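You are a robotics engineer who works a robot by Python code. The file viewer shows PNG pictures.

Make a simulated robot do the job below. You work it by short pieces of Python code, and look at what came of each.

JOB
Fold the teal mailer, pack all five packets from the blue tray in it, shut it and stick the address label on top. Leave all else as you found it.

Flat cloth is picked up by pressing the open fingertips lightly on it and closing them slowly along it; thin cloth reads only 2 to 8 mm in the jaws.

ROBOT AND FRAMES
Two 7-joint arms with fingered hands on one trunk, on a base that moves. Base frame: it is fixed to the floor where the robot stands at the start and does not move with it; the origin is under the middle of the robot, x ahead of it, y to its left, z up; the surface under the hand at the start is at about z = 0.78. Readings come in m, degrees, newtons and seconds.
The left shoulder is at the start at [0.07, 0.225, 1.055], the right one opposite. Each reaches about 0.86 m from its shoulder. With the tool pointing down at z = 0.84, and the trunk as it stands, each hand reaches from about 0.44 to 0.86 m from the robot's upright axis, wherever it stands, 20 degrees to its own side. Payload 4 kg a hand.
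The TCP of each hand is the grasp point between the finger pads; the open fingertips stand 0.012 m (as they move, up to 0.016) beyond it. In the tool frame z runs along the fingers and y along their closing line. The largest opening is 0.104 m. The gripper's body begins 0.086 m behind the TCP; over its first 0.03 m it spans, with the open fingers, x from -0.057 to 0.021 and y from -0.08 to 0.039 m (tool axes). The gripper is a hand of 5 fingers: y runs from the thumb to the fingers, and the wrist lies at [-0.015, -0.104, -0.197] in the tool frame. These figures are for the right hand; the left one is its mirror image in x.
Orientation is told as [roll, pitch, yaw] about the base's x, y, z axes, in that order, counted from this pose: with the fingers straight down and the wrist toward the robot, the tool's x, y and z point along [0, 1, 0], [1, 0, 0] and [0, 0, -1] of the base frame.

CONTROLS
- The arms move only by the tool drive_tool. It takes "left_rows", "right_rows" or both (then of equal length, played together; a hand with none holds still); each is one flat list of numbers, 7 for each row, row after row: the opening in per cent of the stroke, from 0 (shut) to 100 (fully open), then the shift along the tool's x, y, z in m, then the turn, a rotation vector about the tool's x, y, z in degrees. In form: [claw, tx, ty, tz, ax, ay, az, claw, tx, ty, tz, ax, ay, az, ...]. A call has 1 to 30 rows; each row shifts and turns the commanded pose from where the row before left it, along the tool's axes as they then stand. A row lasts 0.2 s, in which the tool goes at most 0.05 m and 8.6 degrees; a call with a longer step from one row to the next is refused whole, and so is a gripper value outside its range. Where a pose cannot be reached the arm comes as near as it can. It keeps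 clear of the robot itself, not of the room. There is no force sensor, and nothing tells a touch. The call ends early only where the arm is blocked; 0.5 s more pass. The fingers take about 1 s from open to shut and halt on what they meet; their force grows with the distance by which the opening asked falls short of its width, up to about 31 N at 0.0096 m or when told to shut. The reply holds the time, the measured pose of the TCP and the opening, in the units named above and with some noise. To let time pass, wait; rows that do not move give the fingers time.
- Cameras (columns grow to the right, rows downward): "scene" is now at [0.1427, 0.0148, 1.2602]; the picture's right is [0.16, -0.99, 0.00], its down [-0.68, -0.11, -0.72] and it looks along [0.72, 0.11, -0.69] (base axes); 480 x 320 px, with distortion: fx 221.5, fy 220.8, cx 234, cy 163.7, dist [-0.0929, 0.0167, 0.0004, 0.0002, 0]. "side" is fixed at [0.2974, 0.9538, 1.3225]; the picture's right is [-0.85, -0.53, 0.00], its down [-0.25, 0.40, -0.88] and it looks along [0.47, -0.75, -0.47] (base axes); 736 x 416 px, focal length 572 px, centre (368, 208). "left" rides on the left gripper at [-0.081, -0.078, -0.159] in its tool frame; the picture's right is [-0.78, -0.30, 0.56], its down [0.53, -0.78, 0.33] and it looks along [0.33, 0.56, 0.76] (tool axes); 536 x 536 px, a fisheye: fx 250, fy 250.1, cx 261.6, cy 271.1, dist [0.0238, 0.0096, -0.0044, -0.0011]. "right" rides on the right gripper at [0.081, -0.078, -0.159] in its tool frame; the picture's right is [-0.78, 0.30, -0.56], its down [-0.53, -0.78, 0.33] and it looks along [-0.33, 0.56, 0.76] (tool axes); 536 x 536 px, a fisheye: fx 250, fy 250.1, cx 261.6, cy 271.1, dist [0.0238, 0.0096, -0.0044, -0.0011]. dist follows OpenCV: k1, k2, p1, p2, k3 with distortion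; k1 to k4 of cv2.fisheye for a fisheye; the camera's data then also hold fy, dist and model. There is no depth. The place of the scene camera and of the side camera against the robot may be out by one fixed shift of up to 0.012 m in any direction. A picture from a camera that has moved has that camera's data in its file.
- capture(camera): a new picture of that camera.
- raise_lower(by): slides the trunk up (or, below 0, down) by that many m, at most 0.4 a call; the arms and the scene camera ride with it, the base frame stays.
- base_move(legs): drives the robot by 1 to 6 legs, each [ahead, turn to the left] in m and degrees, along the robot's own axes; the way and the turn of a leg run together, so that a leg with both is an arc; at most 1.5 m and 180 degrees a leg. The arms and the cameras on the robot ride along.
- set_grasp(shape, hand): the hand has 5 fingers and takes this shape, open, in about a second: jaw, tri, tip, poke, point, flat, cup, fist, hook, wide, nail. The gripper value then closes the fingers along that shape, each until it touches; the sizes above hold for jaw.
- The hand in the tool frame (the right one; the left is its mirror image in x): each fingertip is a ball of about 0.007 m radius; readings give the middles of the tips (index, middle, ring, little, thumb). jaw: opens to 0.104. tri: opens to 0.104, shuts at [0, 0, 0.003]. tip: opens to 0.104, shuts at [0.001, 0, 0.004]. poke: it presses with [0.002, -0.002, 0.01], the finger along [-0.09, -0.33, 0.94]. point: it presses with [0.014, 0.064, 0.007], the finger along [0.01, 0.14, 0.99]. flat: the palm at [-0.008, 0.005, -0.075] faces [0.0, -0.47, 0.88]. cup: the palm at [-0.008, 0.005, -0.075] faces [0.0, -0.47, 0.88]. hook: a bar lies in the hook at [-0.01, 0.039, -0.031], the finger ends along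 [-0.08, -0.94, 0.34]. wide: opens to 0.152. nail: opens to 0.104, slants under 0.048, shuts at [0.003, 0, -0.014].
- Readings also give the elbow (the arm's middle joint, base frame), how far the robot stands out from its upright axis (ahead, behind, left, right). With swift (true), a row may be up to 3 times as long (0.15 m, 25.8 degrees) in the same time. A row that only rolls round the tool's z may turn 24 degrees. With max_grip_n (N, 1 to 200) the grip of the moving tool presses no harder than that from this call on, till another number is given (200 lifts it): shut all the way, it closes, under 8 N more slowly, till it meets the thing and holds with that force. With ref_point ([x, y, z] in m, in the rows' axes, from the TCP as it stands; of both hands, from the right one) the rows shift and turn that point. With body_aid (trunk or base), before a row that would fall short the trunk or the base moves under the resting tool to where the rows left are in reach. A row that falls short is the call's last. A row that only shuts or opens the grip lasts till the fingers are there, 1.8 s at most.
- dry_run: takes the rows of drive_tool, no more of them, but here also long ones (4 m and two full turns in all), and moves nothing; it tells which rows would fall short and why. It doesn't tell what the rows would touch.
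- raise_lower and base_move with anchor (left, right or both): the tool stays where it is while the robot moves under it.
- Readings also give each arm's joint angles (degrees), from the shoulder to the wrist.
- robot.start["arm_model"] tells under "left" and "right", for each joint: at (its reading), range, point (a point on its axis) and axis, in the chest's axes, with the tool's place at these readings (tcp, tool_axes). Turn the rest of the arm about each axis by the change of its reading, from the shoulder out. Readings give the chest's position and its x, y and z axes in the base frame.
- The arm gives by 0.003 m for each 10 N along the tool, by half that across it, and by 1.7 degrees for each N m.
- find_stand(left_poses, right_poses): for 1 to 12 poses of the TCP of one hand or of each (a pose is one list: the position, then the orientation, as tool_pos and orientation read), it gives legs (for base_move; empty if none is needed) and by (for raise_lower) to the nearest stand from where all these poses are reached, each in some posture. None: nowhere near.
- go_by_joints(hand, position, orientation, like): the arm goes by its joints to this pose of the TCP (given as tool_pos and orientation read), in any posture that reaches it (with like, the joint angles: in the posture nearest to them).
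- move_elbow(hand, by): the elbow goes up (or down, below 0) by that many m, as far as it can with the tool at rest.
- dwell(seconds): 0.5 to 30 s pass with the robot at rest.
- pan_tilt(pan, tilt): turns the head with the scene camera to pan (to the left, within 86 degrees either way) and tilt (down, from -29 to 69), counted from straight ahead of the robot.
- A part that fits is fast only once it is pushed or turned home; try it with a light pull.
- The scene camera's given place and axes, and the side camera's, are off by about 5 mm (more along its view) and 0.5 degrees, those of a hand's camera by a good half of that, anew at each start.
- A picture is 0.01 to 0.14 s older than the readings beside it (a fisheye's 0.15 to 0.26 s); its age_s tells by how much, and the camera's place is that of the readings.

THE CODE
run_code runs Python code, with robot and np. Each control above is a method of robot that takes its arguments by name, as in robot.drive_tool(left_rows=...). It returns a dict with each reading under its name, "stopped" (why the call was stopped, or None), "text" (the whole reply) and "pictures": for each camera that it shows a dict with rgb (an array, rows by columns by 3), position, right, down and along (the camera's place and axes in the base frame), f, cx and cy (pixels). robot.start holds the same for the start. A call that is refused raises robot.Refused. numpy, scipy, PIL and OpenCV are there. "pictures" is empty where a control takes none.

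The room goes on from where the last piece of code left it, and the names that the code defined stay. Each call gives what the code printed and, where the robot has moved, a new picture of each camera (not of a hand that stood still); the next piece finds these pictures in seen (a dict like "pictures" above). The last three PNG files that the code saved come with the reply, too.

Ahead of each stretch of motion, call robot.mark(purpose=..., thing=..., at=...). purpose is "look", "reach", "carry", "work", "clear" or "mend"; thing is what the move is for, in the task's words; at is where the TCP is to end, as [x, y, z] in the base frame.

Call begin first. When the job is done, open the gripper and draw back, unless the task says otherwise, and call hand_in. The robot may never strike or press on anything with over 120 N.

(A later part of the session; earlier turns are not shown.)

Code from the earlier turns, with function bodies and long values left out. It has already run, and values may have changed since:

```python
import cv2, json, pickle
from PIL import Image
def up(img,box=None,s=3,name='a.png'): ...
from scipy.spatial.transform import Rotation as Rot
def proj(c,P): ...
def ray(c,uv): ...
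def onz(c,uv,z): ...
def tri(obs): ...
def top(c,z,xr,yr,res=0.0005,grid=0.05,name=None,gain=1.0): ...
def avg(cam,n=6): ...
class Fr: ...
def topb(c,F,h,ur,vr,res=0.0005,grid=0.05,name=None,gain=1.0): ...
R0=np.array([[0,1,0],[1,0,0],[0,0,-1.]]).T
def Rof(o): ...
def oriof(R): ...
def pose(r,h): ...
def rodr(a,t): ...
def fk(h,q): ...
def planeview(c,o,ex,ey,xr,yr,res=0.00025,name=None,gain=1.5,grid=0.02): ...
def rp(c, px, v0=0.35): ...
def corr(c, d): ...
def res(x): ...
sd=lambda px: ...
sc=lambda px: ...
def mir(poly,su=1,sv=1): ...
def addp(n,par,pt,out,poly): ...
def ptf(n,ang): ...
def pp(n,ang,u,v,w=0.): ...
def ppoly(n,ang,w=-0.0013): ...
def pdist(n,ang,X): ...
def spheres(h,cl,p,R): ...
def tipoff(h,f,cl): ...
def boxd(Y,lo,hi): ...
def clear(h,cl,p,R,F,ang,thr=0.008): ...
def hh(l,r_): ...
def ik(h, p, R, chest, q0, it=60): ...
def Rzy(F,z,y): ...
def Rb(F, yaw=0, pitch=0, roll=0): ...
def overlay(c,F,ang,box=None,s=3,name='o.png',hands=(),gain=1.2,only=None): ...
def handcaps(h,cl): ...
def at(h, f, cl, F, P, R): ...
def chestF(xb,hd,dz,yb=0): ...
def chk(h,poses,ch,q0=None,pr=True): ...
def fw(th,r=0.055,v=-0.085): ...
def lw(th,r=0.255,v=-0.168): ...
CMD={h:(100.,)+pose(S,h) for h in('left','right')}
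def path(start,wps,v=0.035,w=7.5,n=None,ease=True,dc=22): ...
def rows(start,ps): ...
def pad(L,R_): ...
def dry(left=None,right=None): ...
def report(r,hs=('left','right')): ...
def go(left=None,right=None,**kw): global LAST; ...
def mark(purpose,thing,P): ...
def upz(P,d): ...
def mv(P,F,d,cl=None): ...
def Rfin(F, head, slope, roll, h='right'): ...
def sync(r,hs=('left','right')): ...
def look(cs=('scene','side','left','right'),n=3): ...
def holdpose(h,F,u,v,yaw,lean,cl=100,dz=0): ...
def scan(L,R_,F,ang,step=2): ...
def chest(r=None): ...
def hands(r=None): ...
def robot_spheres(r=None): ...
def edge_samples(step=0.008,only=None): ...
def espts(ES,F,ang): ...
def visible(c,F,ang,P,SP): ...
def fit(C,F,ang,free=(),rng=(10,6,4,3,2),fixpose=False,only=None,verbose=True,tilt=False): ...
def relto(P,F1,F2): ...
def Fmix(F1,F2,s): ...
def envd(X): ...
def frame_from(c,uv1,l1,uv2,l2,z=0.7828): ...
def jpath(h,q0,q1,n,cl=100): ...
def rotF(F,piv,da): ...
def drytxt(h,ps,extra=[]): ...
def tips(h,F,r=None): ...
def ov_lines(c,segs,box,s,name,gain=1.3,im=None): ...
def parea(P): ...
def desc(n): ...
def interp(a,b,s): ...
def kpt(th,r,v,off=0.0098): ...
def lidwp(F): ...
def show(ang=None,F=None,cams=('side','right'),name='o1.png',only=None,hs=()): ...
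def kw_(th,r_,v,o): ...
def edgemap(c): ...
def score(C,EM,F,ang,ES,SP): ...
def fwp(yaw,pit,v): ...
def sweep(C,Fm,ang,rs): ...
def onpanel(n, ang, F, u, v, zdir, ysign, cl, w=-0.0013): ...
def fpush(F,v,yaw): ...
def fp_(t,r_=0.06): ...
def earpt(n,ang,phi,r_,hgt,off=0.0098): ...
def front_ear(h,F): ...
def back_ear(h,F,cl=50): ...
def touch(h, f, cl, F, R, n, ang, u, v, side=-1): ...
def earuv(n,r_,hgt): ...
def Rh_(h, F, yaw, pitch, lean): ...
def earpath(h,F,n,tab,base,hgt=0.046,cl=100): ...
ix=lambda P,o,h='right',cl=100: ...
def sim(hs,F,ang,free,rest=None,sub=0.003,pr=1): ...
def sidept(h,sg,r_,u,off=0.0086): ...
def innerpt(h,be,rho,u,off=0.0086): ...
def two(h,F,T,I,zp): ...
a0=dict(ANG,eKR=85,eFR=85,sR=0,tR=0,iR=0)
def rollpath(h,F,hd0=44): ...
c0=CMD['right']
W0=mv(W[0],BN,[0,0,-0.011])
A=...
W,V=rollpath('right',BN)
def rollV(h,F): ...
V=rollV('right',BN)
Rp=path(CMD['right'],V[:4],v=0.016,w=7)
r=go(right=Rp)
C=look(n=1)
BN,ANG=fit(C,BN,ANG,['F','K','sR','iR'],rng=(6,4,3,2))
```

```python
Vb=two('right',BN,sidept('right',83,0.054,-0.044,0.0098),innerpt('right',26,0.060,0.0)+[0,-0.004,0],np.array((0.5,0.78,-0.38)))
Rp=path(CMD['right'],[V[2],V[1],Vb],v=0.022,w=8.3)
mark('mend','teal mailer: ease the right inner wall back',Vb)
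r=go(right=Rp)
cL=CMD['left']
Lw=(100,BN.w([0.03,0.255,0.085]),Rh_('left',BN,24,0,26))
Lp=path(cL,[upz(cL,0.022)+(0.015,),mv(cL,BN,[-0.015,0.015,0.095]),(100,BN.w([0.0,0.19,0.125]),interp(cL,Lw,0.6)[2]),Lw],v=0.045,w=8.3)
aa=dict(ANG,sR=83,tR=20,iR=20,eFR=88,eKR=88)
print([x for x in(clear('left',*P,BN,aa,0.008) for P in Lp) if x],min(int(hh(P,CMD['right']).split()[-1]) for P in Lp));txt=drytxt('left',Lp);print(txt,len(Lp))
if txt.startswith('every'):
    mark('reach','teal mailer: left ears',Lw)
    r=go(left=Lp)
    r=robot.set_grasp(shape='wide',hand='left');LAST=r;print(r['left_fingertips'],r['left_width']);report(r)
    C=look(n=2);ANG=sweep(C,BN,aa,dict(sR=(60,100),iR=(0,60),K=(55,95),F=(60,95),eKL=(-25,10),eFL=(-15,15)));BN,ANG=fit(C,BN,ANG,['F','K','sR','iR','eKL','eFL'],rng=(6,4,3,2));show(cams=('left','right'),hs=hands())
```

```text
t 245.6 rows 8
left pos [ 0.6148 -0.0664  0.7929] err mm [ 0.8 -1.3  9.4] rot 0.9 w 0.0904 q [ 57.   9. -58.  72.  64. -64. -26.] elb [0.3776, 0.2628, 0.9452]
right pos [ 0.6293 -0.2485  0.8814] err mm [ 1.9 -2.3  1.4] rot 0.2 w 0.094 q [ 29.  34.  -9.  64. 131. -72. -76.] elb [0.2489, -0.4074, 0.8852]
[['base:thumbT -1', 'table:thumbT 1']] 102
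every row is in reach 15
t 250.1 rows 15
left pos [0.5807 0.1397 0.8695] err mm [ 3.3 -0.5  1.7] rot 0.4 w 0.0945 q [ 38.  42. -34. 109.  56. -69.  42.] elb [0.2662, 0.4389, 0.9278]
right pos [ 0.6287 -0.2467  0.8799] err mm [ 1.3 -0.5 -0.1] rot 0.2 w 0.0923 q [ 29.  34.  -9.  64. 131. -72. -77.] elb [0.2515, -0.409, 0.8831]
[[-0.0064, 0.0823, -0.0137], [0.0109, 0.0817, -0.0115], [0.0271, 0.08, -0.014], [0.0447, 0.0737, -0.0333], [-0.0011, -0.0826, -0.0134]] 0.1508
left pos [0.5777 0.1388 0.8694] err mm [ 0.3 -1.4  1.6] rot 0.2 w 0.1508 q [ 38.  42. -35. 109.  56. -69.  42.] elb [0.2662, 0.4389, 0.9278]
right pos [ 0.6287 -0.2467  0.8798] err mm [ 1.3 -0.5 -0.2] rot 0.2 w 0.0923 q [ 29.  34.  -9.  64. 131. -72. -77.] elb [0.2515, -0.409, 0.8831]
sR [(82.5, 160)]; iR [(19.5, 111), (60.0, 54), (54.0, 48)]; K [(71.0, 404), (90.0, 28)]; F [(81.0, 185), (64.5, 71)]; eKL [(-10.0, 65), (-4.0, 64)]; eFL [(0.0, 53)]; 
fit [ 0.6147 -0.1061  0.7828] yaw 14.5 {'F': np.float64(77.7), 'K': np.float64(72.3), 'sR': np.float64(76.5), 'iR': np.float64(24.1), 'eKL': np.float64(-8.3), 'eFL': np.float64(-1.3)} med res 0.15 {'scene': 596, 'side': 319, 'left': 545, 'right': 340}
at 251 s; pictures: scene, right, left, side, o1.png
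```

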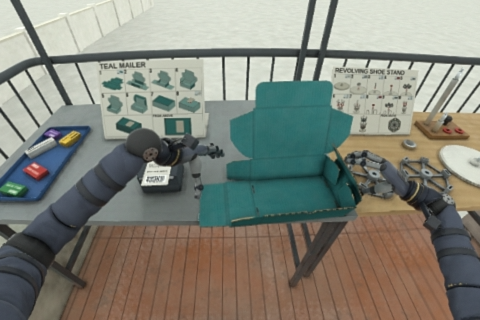

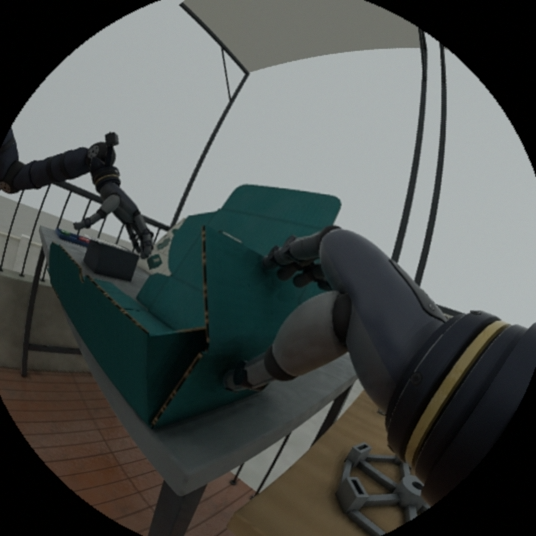

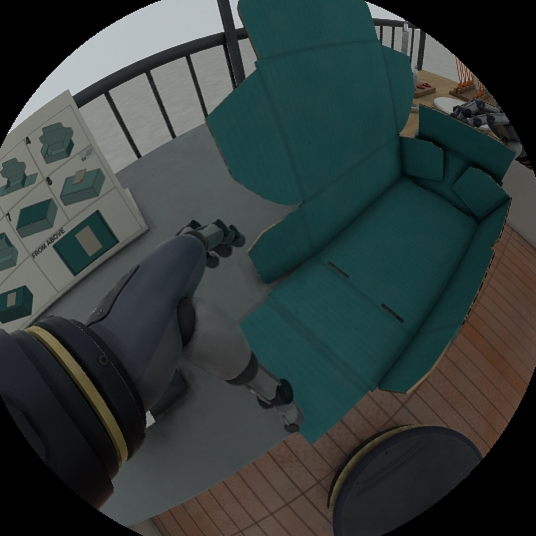

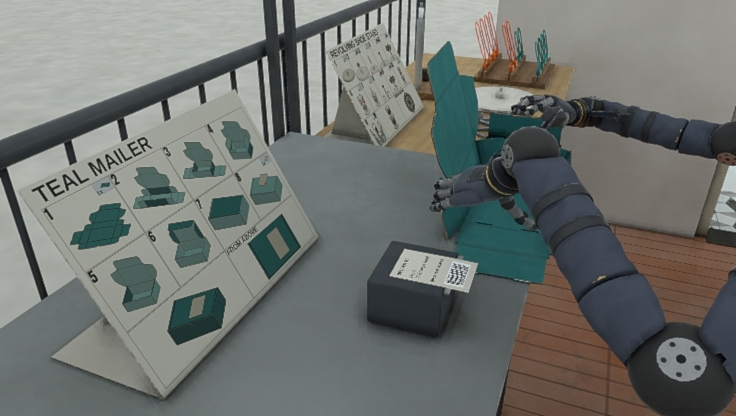

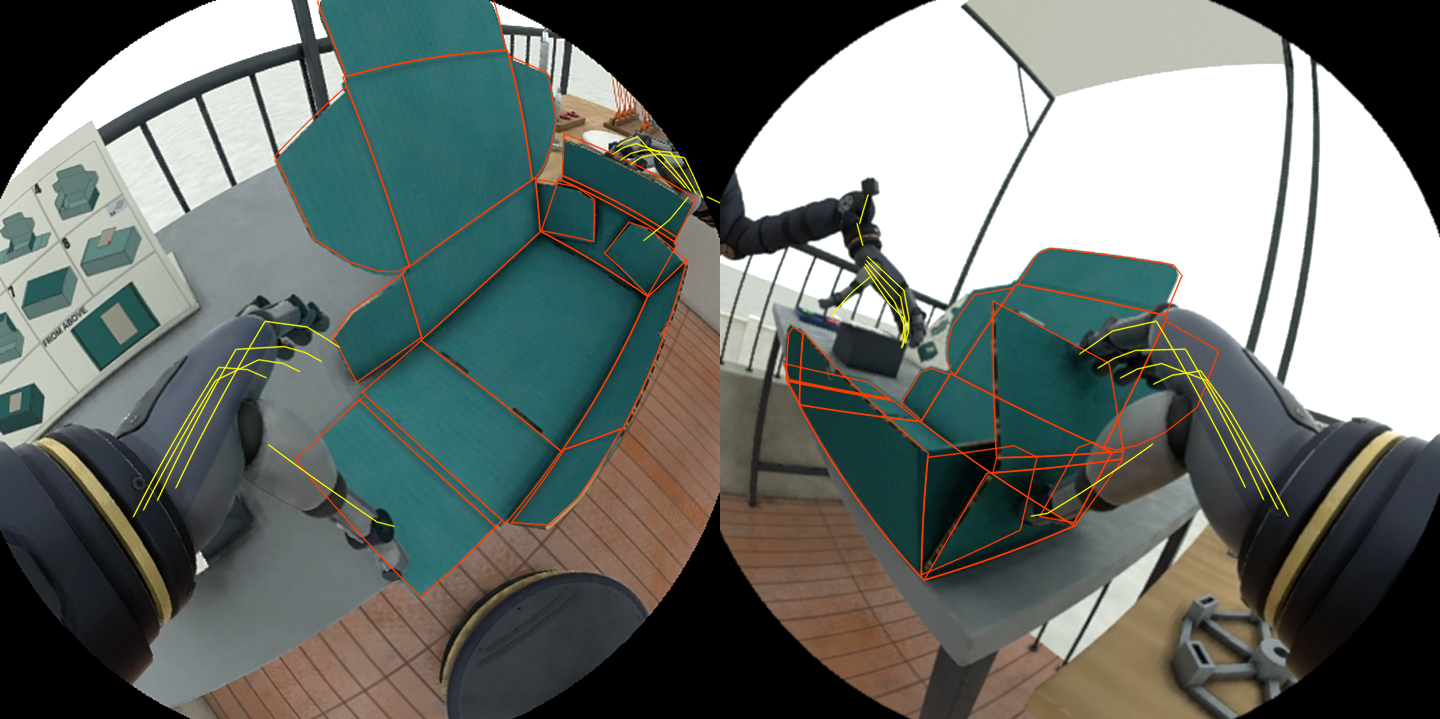

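```python
SHAPE={'left':'wide','right':'jaw'}
_hj=handcaps
def handcaps(h,cl):
    if cl<=100: return _hj(h,cl)
    k=(cl-100)/46.;caps=_hj('right',100);out=[];m=np.array([-1,1,1]) if h=='left' else np.ones(3);Wd={}
    for nm,t in(('index',(0.0064,0.0823,-0.0137)),('middle',(-0.011,0.0817,-0.0115)),('ring',(-0.027,0.08,-0.014)),('little',(-0.0447,0.0737,-0.0333))):
        t=np.array(t);d=t+[0,-0.007,-0.0155];p=d+[0,-0.016,-0.016];Wd[nm+'T']=(t,d);Wd[nm+'M']=(d,p);Wd[nm+'P']=(p,None)
    t=np.array([0.001,-0.0826,-0.0134]);ip=np.array([0,-0.073,-0.027]);mp=np.array([0.004,-0.054,-0.05]);Wd.update(thumbT=(t,ip),thumbM=(ip,mp),thumbP=(mp,None))
    for n,a,b,r in caps:
        if n in Wd: a=a*(1-k)+Wd[n][0]*k;b=b if Wd[n][1] is None else b*(1-k)+Wd[n][1]*k
        out.append((n,a*m,b*m,r))
    return out
def hands(r=None):
    r=r or LAST
    return [(h,min(146 if SHAPE[h]=='wide' else 100,r[h+'_width']/0.1037*100),)+pose(r,h) for h in('left','right')]
_rows=rows
def rows(start,ps,h=None):
    o=_rows(start,ps)
    if h is None: h='left' if start is CMD['left'] else 'right'
    if SHAPE[h]=='wide': o[0::7]=[min(100.,c/1.46) for c in o[0::7]]
    return o
_path=path
def path(start,wps,**kw):
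    sc=lambda P:(P[0]/1.46,)+tuple(P[1:]);kw['dc']=kw.get('dc',22)/1.46
    return [(min(146.,P[0]*1.46) if SHAPE['left']=='wide' else min(100.,P[0]*1.46),)+P[1:] for P in _path(sc(start),[sc(w) for w in wps],**kw)]
CMD['left']=(146,)+CMD['left'][1:]
V=rollV('right',BN);Vh=upz(V[2],-0.004)
def gather(F):
    L=lambda P,yw,ln,cl=146:at('left','index',cl,F,P,Rh_('left',F,yw,0,ln))
    return [L((0.150,0.232,0.058),22,28),L((0.152,0.178,0.05),22,30),L((0.115,0.178,0.05),22,30),L((0.08,0.176,0.05),21,30),L((0.05,0.166,0.05),19,30),L((0.046,0.163,0.05),3,30),L((0.048,0.164,0.05),0,28,120),L((0.05,0.166,0.05),0,26,90)]
G=gather(BN);aa=dict(ANG,F=75,K=73)
for P in G: print(BN.l(P[1]+P[2]@tipoff('left','thumb',P[0])),[c for c in clear('left',*P,BN,aa,0.008) if c[:3]!='eKL' or P is G[1] or P is G[0]])
ps=[G[1]]+path(G[1],G[2:],v=0.02,w=7)
AN,_=sim({'left':ps},BN,aa,['eKL','eFL'],rest=dict(eKL=-8,eFL=0),pr=1)
print(drytxt('left',path(CMD['left'],G[:2])+ps))
```

```text
[-0.0012  0.2981  0.0552] []
[0.0008 0.244  0.047 ] []
[-0.0362  0.244   0.047 ] []
[-0.0723  0.2393  0.047 ] []
[-0.1044  0.224   0.047 ] []
[-0.1184  0.1762  0.047 ] ['eFL:thumbM -10']
[-0.0907  0.1693  0.0477] ['eFL:thumbT -2']
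[-0.0582  0.1718  0.0483] []
1 {'eKL': -8, 'eFL': 0} []
2 {'eKL': 3, 'eFL': 0} ['eKL:lindexM -0']
3 {'eKL': 21, 'eFL': 0} ['eKL:lindexM -0']
4 {'eKL': 34, 'eFL': 0} ['eKL:lindexM -0']
5 {'eKL': 48, 'eFL': 0} ['eKL:lindexT -0']
6 {'eKL': 59, 'eFL': 0} ['eKL:lindexT -0']
7 {'eKL': 62, 'eFL': 9} ['eFL:lthumbM -0', 'eKL:lindexT -0']
8 {'eKL': 62, 'eFL': 20} ['eFL:lthumbP -2', 'eKL:lindexT -0']
9 {'eKL': 59, 'eFL': 32} ['eFL:lthumbP -0', 'eKL:lindexT -0']
10 {'eKL': 59, 'eFL': 40} ['eFL:lthumbM -0', 'eKL:lindexT -0']
11 {'eKL': 57, 'eFL': 49} ['eFL:lthumbM -0', 'eKL:lindexT -0']
every row is in reach
at 251 s; pictures: scene, side
```

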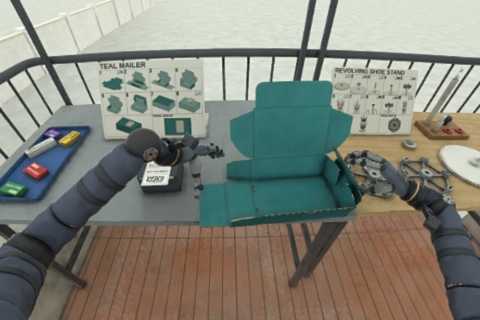

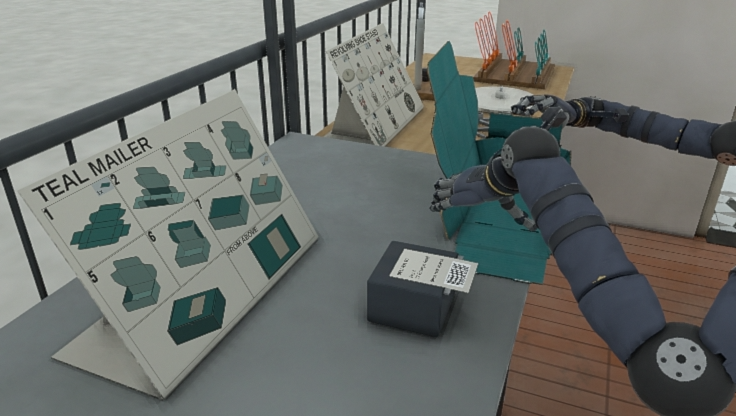

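```python
def gather(F):
    L=lambda P,yw,ln,cl=146:at('left','index',cl,F,P,Rh_('left',F,yw,0,ln))
    return [L((0.150,0.232,0.06),22,30),L((0.150,0.178,0.052),22,32),L((0.115,0.178,0.052),22,32),L((0.078,0.175,0.053),22,33),L((0.040,0.163,0.054),22,34),L((0.036,0.161,0.054),4,34),L((0.044,0.164,0.053),0,30,118),L((0.048,0.166,0.052),0,26,86)]
G=gather(BN)
Rp=path(CMD['right'],[mv(V[1],BN,[0,-0.006,0]),mv(V[2],BN,[0,-0.003,0.002]),mv(Vh,BN,[0,-0.002,0])+(0.004,)],v=0.018,w=8)
Lp=path(CMD['left'],G[:1],n=len(Rp))
mark('mend','teal mailer: hold it by the right inner wall',Vh)
r=go(Lp,Rp)
C=look(n=1);BN,ANG=fit(C,BN,dict(ANG,sR=88,tR=45,iR=35),['F','K','sR','iR','eKL','eFL'],rng=(12,8,6,4,3,2));print(tips('right',BN))
```

```text
t 253.4 rows 8
left pos [0.6192 0.1663 0.8287] err mm [-0.7  0.8  1. ] rot 0.3 w 0.1516 q [ 38.  41. -35.  96.  62. -60.  33.] elb [0.2658, 0.4333, 0.916]
right pos [ 0.622  -0.2144  0.857 ] err mm [ 1.4 -1.4  6.4] rot 1.0 w 0.0714 q [ 42.  37. -24.  67. 113. -81. -89.] elb [0.2892, -0.4146, 0.9252]
fit [ 0.6112 -0.0975  0.7828] yaw 13.4 {'F': np.float64(77.5), 'K': np.float64(74.6), 'sR': np.float64(93.2), 'iR': np.float64(29.2), 'eKL': np.float64(-7.0), 'eFL': np.float64(0.0)} med res 0.15 {'scene': 539, 'side': 320, 'left': 491, 'right': 322}
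[[-0.0121 -0.0746  0.0971]
 [ 0.002  -0.0814  0.0979]
 [ 0.0162 -0.0892  0.1033]
 [ 0.0252 -0.099   0.1173]
 [-0.0221 -0.1496  0.0468]]
at 253 s; pictures: scene, right, left, side
```

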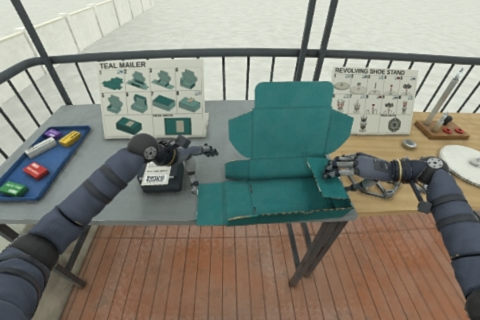

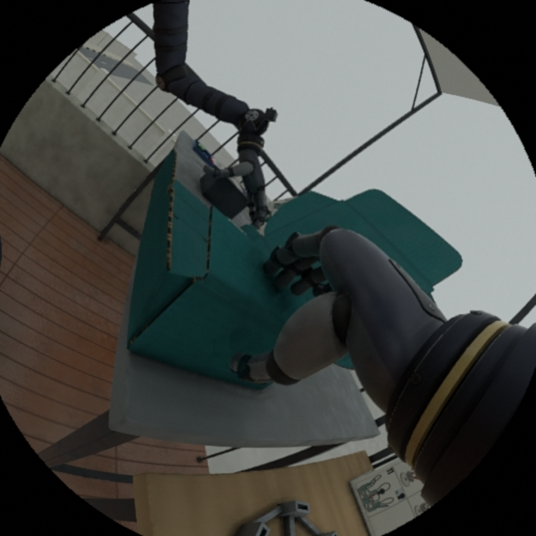

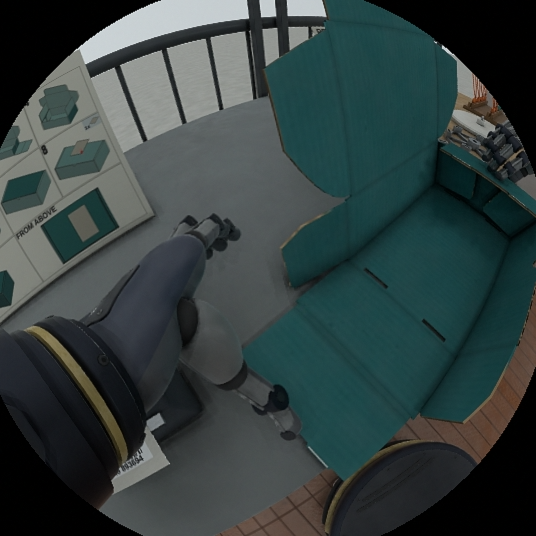

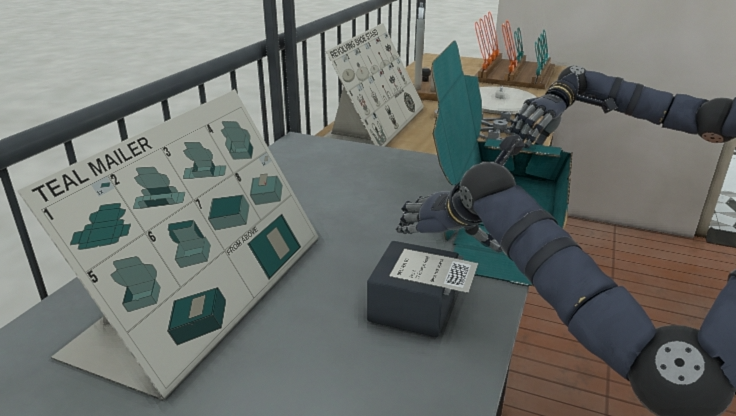

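```python
G=gather(BN)
Lp=path(CMD['left'],G[1:6],v=0.02,w=7)
print([x for x in([c for c in clear('left',*P,BN,ANG,0.006) if c[:3]!='eKL'] for P in Lp) if x])
mark('work','teal mailer: left ears',G[-1])
r=go(left=Lp)
C=look(n=1);ANG=sweep(C,BN,dict(ANG,eKL=55),dict(K=(60,100),eKL=(-10,90),F=(60,100),eFL=(-30,40)));BN,ANG=fit(C,BN,ANG,['F','K','sR','iR','eKL','eFL'],rng=(6,4,3,2));show(cams=('side','left'),hs=hands()[:1]);print(tips('left',BN))
```

```text
[['eFL:thumbM 3'], ['eFL:thumbP 1']]
t 256.6 rows 13
left pos [0.5293 0.0509 0.8231] err mm [ 1.3 -0.7  1.2] rot 0.3 w 0.1523 q [ 23.  29. -38. 122.  22. -73.  73.] elb [0.2273, 0.3738, 0.8475]
right pos [ 0.6228 -0.2129  0.8514] err mm [2.2 0.1 0.8] rot 0.2 w 0.0694 q [ 42.  37. -24.  67. 112. -81. -89.] elb [0.2892, -0.4146, 0.9252]
K [(80.0, 117)]; eKL [(71.0, 6), (83.0, 3), (51.5, 1)]; F [(79.5, 69), (60.0, 63), (88.5, 43)]; eFL [(-25.5, 16), (-1.5, -1), (4.5, -2)]; 
fit [ 0.6086 -0.1002  0.7828] yaw 15.0 {'F': np.float64(79.9), 'K': np.float64(79.8), 'sR': np.float64(90.5), 'iR': np.float64(38.6), 'eKL': np.float64(68.4), 'eFL': np.float64(-18.0)} med res 0.27 {'scene': 334, 'side': 362, 'left': 324, 'right': 174}
[[ 0.0433  0.1609  0.0545]
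 [ 0.046   0.1759  0.046 ]
 [ 0.0477  0.1906  0.0383]
 [ 0.0449  0.217   0.0457]
 [-0.1203  0.1854  0.0525]]
at 257 s; pictures: scene, right, left, side, o1.png
```

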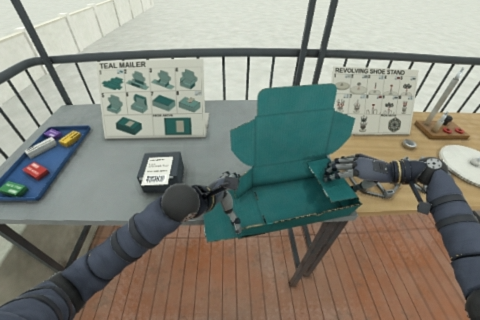

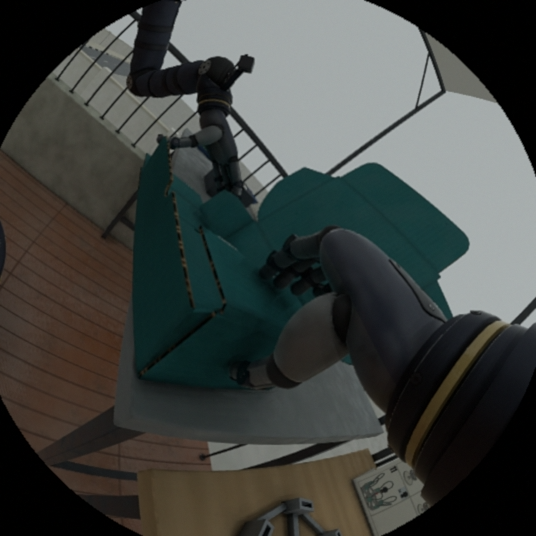

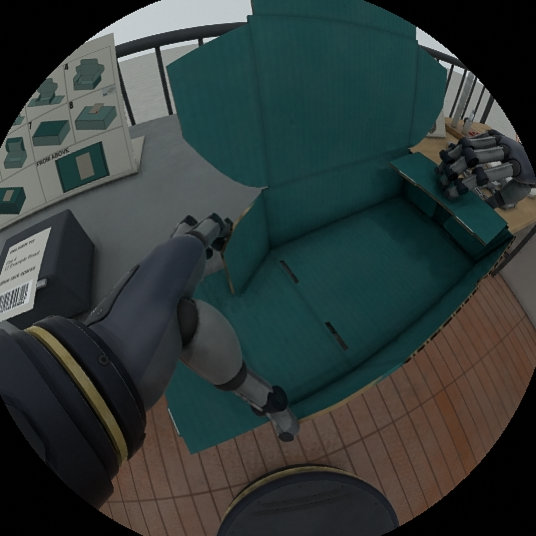

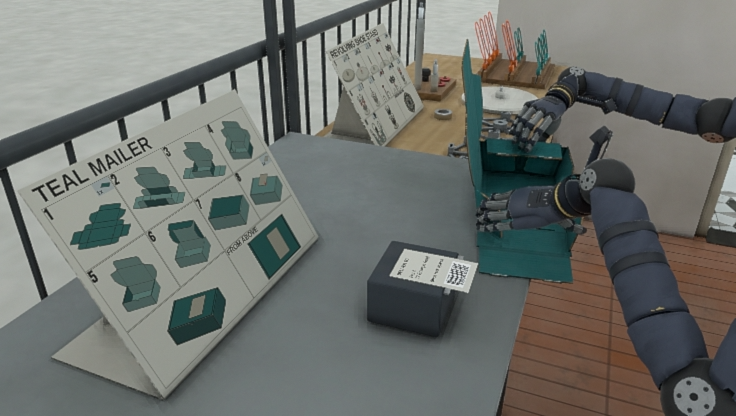

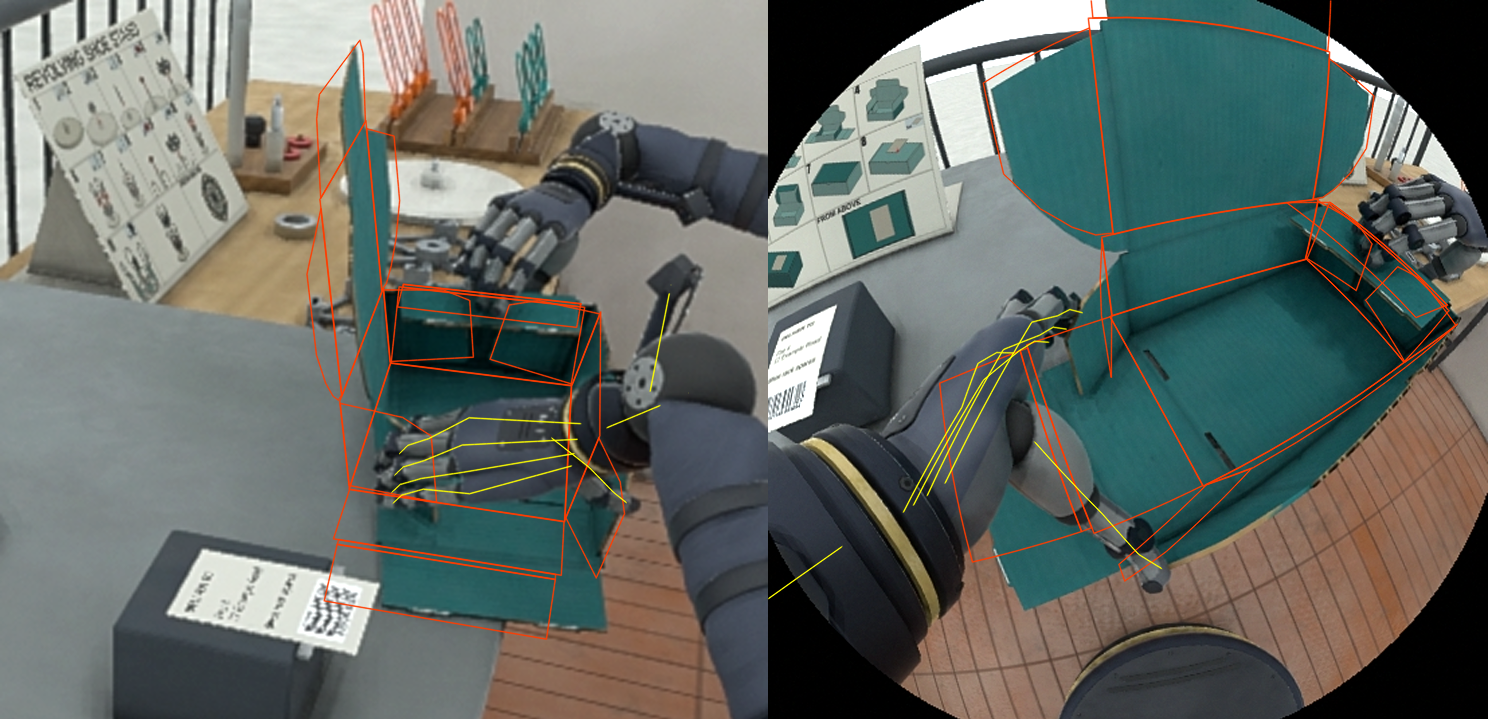

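```python
import inspect
C=look()
print(C.keys())
Image.fromarray(np.hstack([cv2.resize(C['left']['rgb'],(800,800)),cv2.resize(C['right']['rgb'],(800,800))])).save('a.png')
Image.fromarray(cv2.resize(C['side']['rgb'],None,fx=2,fy=2,interpolation=cv2.INTER_CUBIC)).save('b.png')
Image.fromarray(cv2.resize(C['scene']['rgb'],None,fx=3,fy=3,interpolation=cv2.INTER_CUBIC)).save('c.png')
print(ANG)
```

```text
(C, F, ang, free=(), rng=(10, 6, 4, 3, 2), fixpose=False, only=None, verbose=True, tilt=False)
dict_keys(['scene', 'side', 'left', 'right'])
{'F': np.float64(79.85115113051229), 'K': np.float64(79.78093273641765), 'D': np.float64(-0.08555155690362803), 'fR': np.float64(10.758151723039113), 'T': np.float64(3.3848235914687894), 'eKR': 88, 'eKL': np.float64(68.35934829003497), 'fL': np.float64(-0.4246867571298494), 'eFR': 88, 'eFL': np.float64(-17.983817987699496), 'sR': np.float64(90.51952219857445), 'iR': np.float64(38.6349080488955), 'tR': 45}
at 257 s; pictures: a.png, b.png, c.png
```

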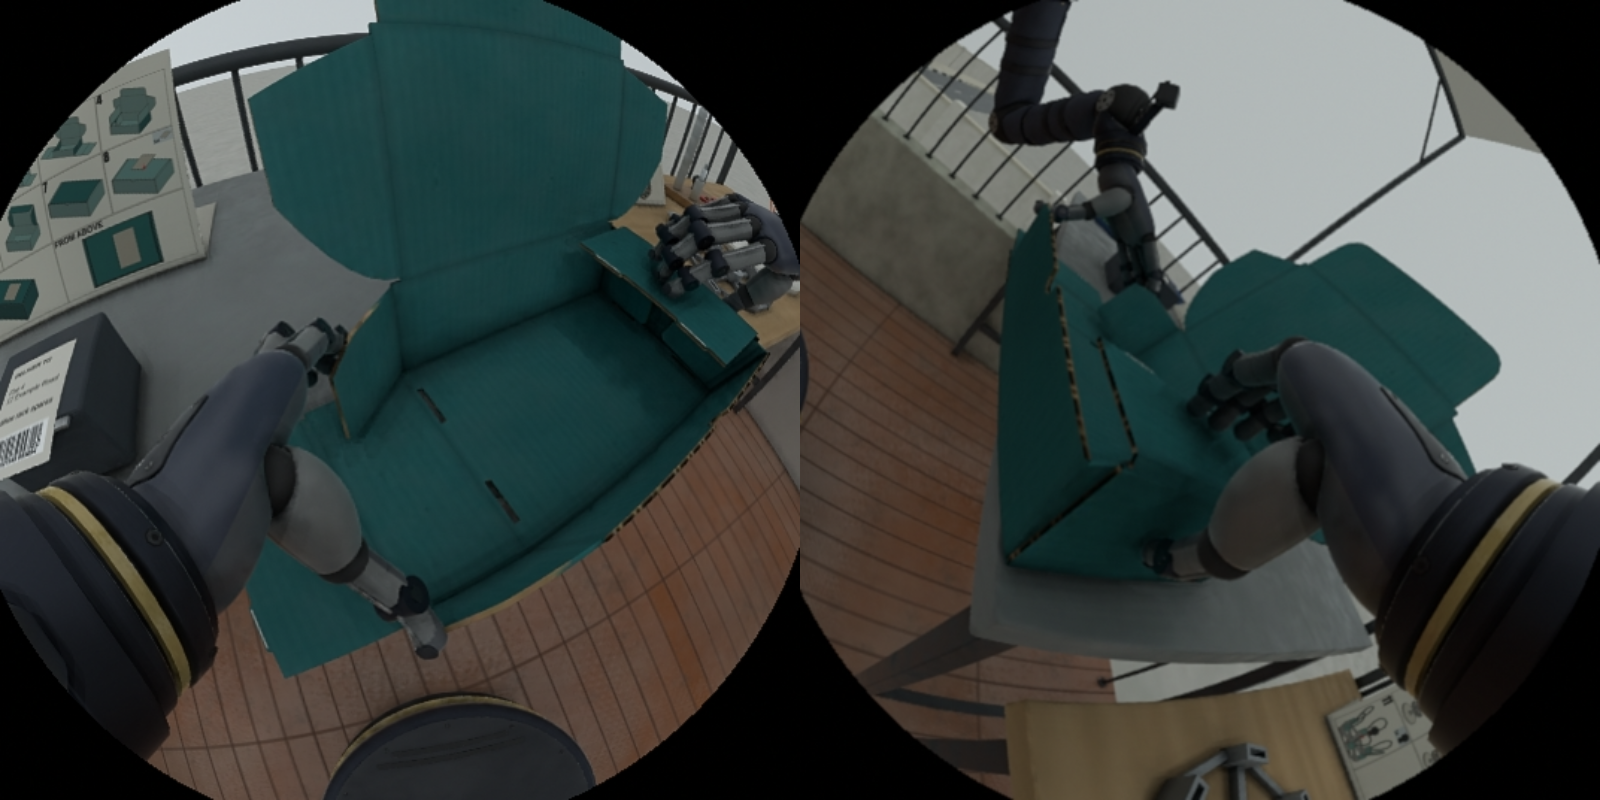

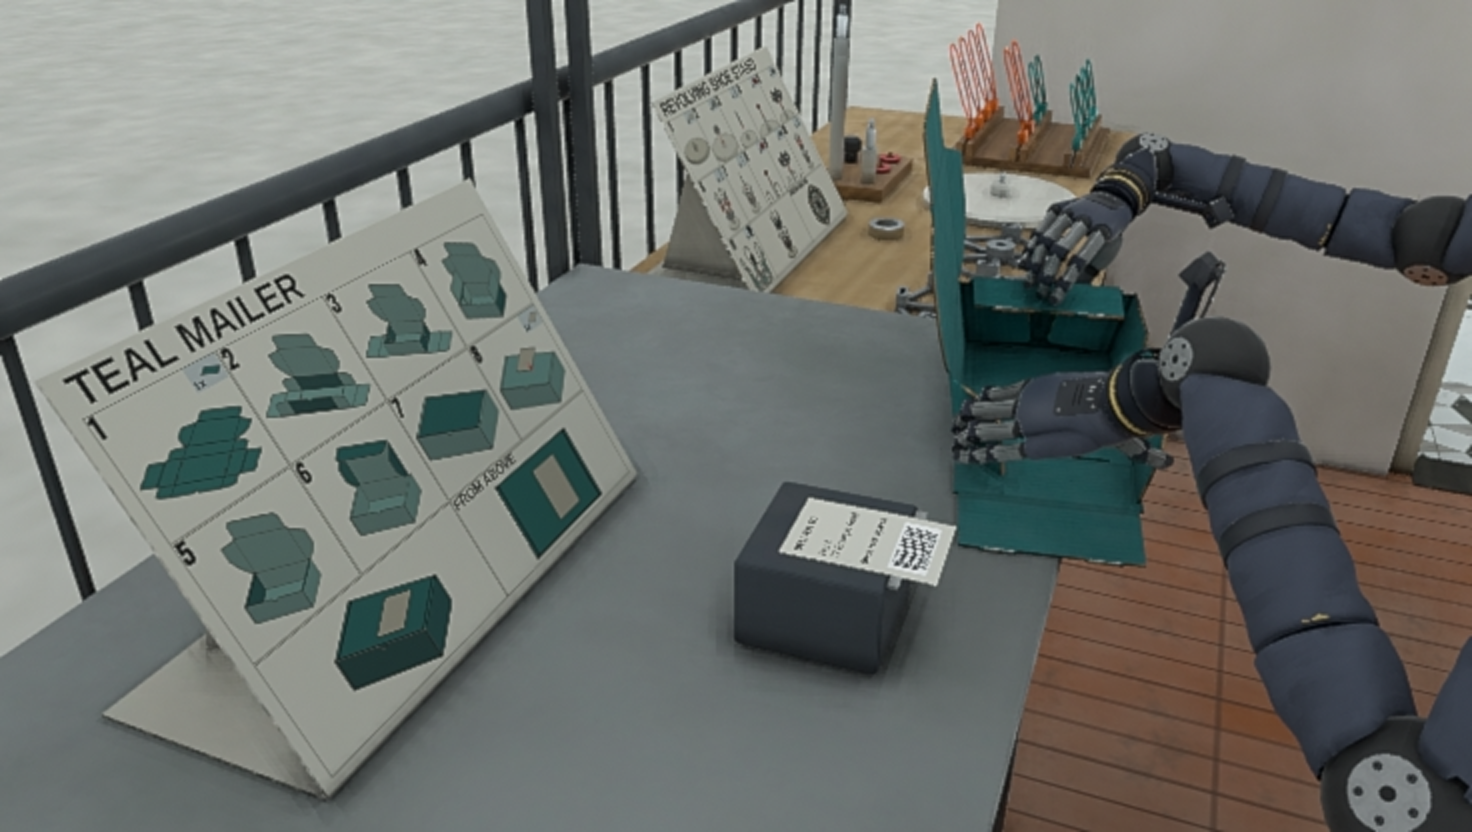

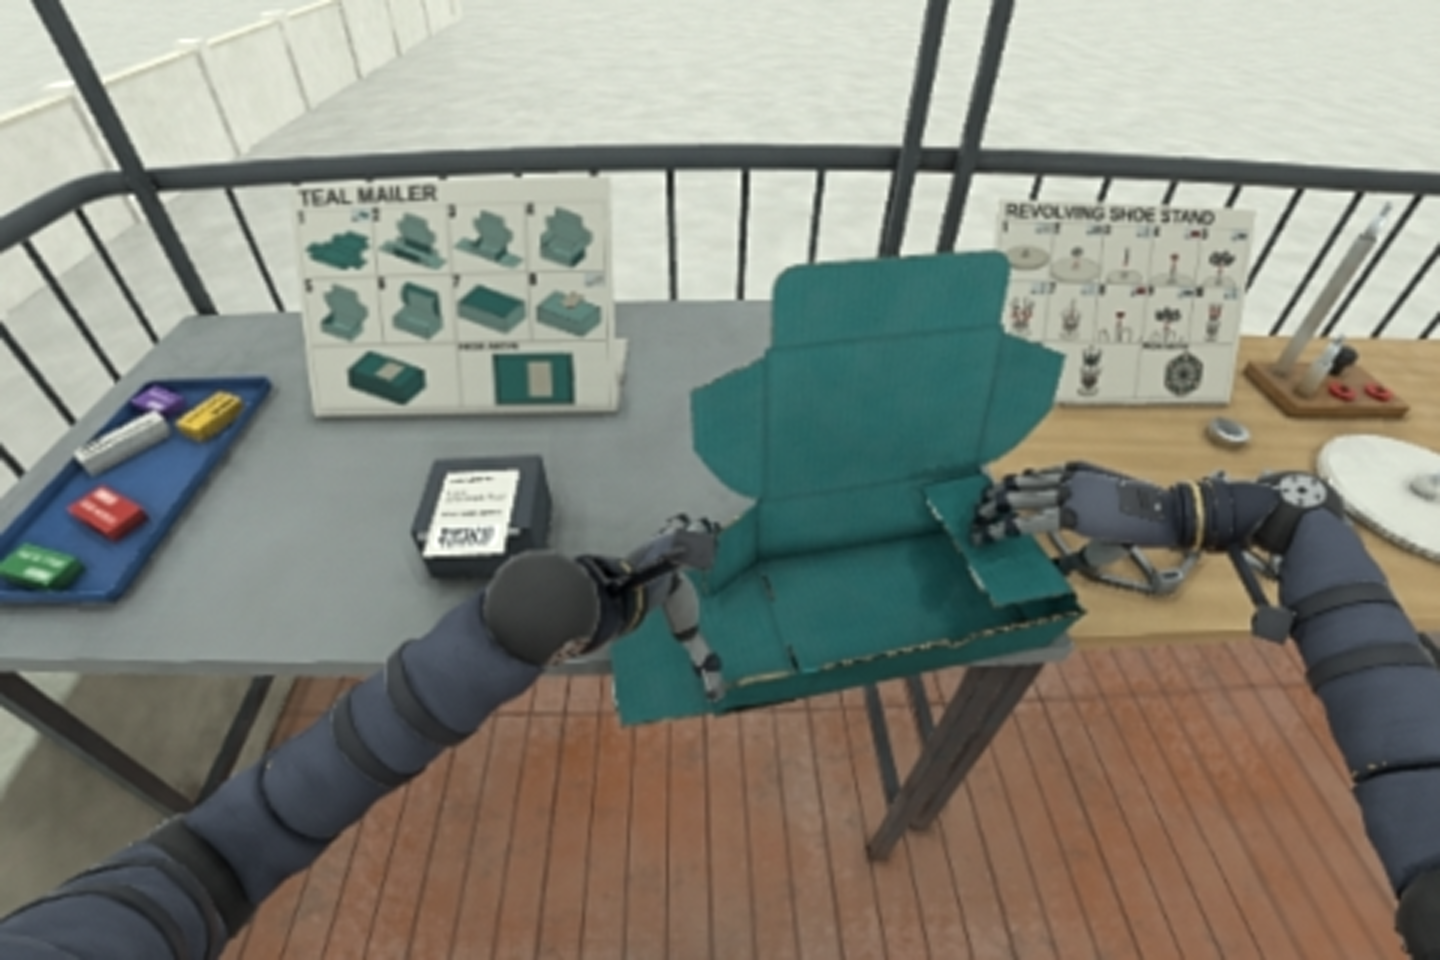

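```python
F1=frame_from(C['left'],(336,335),(-0.0433,0.122),(289,271),(0.0433,0.122));print(F1.o,F1.yaw)
A=dict(ANG,iR=40,eFL=0,eKL=55,eFR=80,eKR=82)
A=sweep(C,F1,A,dict(F=(60,100),K=(60,100),eKL=(20,90),eFL=(-20,30),sR=(70,100),iR=(10,80)))
F1,A=fit(C,F1,A,free=('F','K','D','eKL','eFL','sR','iR','fR','fL','eFR','eKR'))
show(A,F1,('left','scene'),'a.png',hs=hands());show(A,F1,('side','right'),'b.png',hs=hands())
print(tips('left',F1));print(tips('right',F1))
```

```text
[ 0.6004 -0.1154  0.7828] 20.794116928600484
F [(82.5, 186), (69.0, 86), (60.0, 57)]; K [(79.0, 486), (95.0, -37)]; eKL [(38.0, 55), (65.0, 19), (83.0, 15)]; eFL [(2.5, 58), (28.0, 6)]; sR [(95.5, 186)]; iR [(40.0, 146), (76.0, 85), (16.0, 84)]; 
fit [ 0.6025 -0.115   0.7828] yaw 20.9 {'F': np.float64(80.6), 'K': np.float64(82.1), 'D': np.float64(-3.9), 'eKL': np.float64(36.8), 'eFL': np.float64(2.4), 'sR': np.float64(94.8), 'iR': np.float64(41.4), 'fR': np.float64(10.9), 'fL': np.float64(-0.7), 'eFR': np.float64(82.1), 'eKR': np.float64(86.3)} med res 0.16 {'scene': 462, 'side': 480, 'left': 454, 'right': 360}
[[ 0.0707  0.1672  0.0545]
 [ 0.075   0.1819  0.046 ]
 [ 0.0782  0.1962  0.0383]
 [ 0.0782  0.2229  0.0457]
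 [-0.0895  0.2085  0.0525]]
[[-0.0083 -0.0622  0.0864]
 [ 0.0062 -0.0684  0.0915]
 [ 0.0203 -0.0758  0.097 ]
 [ 0.0281 -0.0864  0.1111]
 [-0.0261 -0.1343  0.0419]]
at 257 s; pictures: a.png, b.png
```

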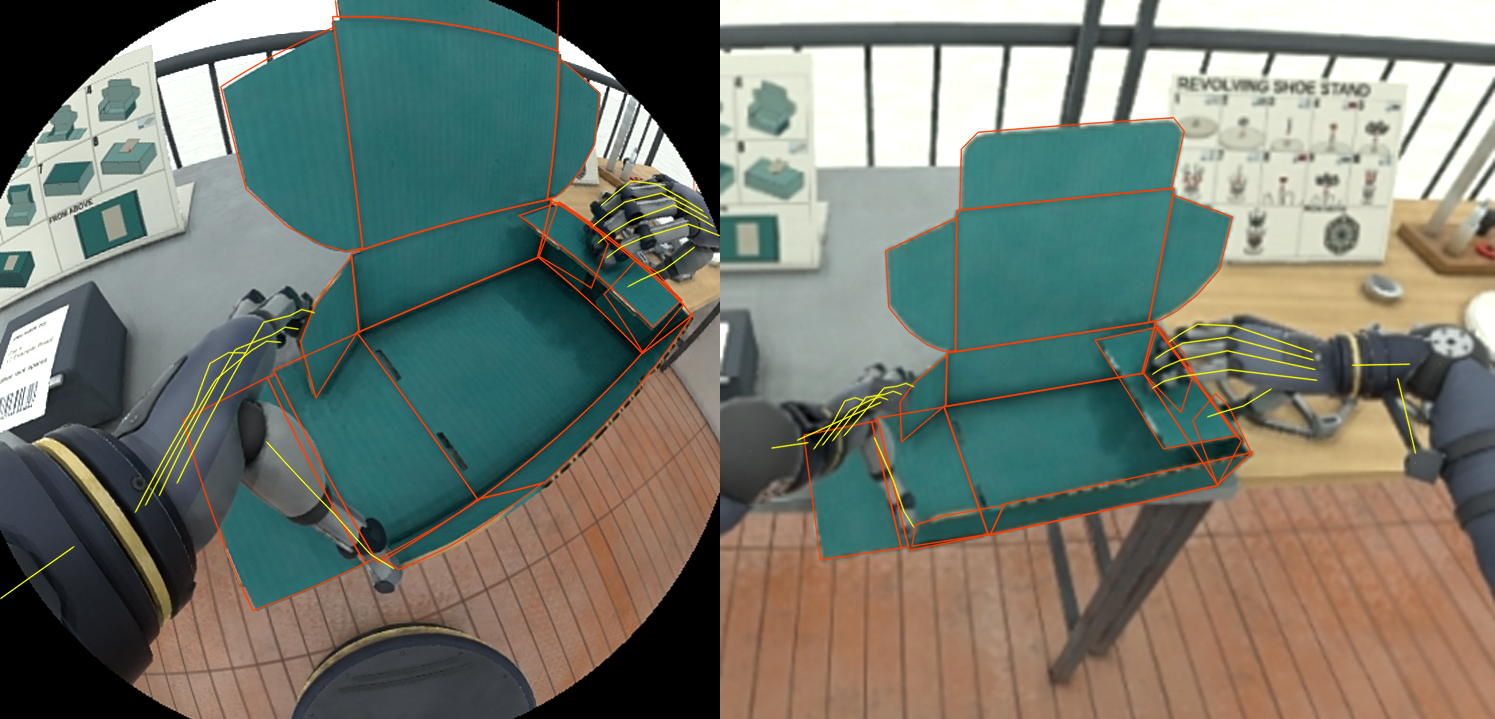

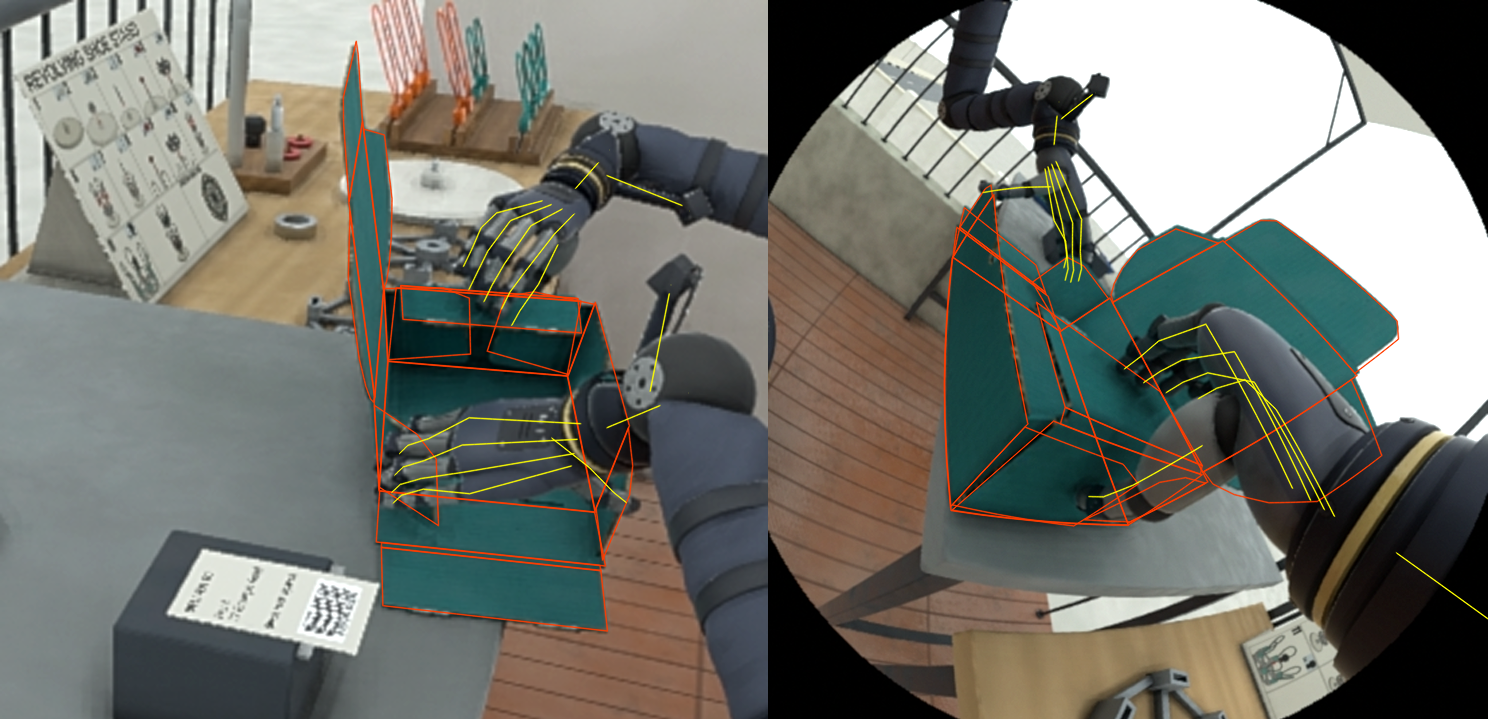

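```python
BN,ANG=F1,A
print(ppoly('eFL',dict(ANG,F=90,eFL=0)))
print(ppoly('iR',dict(ANG,sR=0,tR=0,iR=0)))
print(LAST['left_fingertips'],LAST['left_width'])
```

```text
[[-0.0835  0.1255  0.0012]
 [-0.0835  0.1255  0.0742]
 [-0.0835  0.18    0.0702]
 [-0.0835  0.203   0.0582]
 [-0.0835  0.203   0.0012]]
[[-0.079  -0.213  -0.0013]
 [ 0.079  -0.213  -0.0013]
 [ 0.0755 -0.29   -0.0013]
 [-0.0755 -0.29   -0.0013]]
[[-0.0062, 0.081, -0.0133], [0.0112, 0.0823, -0.0148], [0.0277, 0.0826, -0.0167], [0.0451, 0.0772, -0.0375], [0.0023, -0.0842, -0.0159]] 0.1523
at 257 s; pictures: none, as the robot has not moved
```

```python
def Lp(P,yw,ln,cl=146,pt=0,F=None): F=F or BN;return at('left','index',cl,F,P,Rh_('left',F,yw,pt,ln))
def tipsP(h,P,F,fs=('index','middle','ring','thumb')): return np.array([F.l(P[1]+P[2]@tipoff(h,f,P[0])) for f in fs])
print(tipsP('left',CMD['left'],BN)); print(clear('left',*CMD['left'],BN,ANG))
print(Rot.from_matrix(BN.R.T@CMD['left'][2]@R0.T).as_euler('xyz',degrees=True))
for P,yw,ln,cl in [((0.054,0.188,0.052),12,34,146),((0.052,0.190,0.050),5,34,146),((0.052,0.190,0.050),-2,34,146),((0.052,0.190,0.050),-2,45,146),((0.052,0.188,0.048),-4,45,146),((0.052,0.186,0.046),-4,45,130),((0.052,0.184,0.045),-4,45,115)]:
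    Q=Lp(P,yw,ln,cl);print(P,yw,ln,cl,tipsP('left',Q,BN)[-1],clear('left',*Q,BN,dict(ANG,eKL=42)),drytxt('left',[Q])[:60])
```

```text
[[ 0.071   0.1681  0.054 ]
 [ 0.0731  0.1812  0.0424]
 [ 0.0743  0.1959  0.0356]
 [-0.0897  0.2052  0.0507]]
['eFL:thumbT -6', 'eKL:indexM -1']
[-34.      0.    -11.494]
(0.054, 0.188, 0.052) 12 34 146 [-0.1064  0.2265  0.0487] ['eKL:indexT 6'] every row is in reach
(0.052, 0.19, 0.05) 5 34 146 [-0.1119  0.2087  0.0467] ['eFL:thumbM 6', 'eKL:indexT 6'] every row is in reach
(0.052, 0.19, 0.05) -2 34 146 [-0.1129  0.1886  0.0467] ['eFL:thumbM -2', 'eKL:indexT 6'] every row is in reach
(0.052, 0.19, 0.05) -2 45 146 [-0.1129  0.1878  0.046 ] ['eFL:thumbM -3', 'eKL:indexT 6'] every row is in reach
(0.052, 0.188, 0.048) -4 45 146 [-0.1127  0.1801  0.044 ] ['eFL:thumbM -6', 'eKL:indexT 5'] every row is in reach
(0.052, 0.186, 0.046) -4 45 130 [-0.0967  0.1797  0.0421] ['eFL:thumbM -10', 'eKL:indexT 4'] every row is in reach
(0.052, 0.184, 0.045) -4 45 115 [-0.0816  0.1792  0.0413] ['eFL:thumbT -2', 'eKL:indexT 3'] every row is in reach
at 257 s; pictures: scene, side
```

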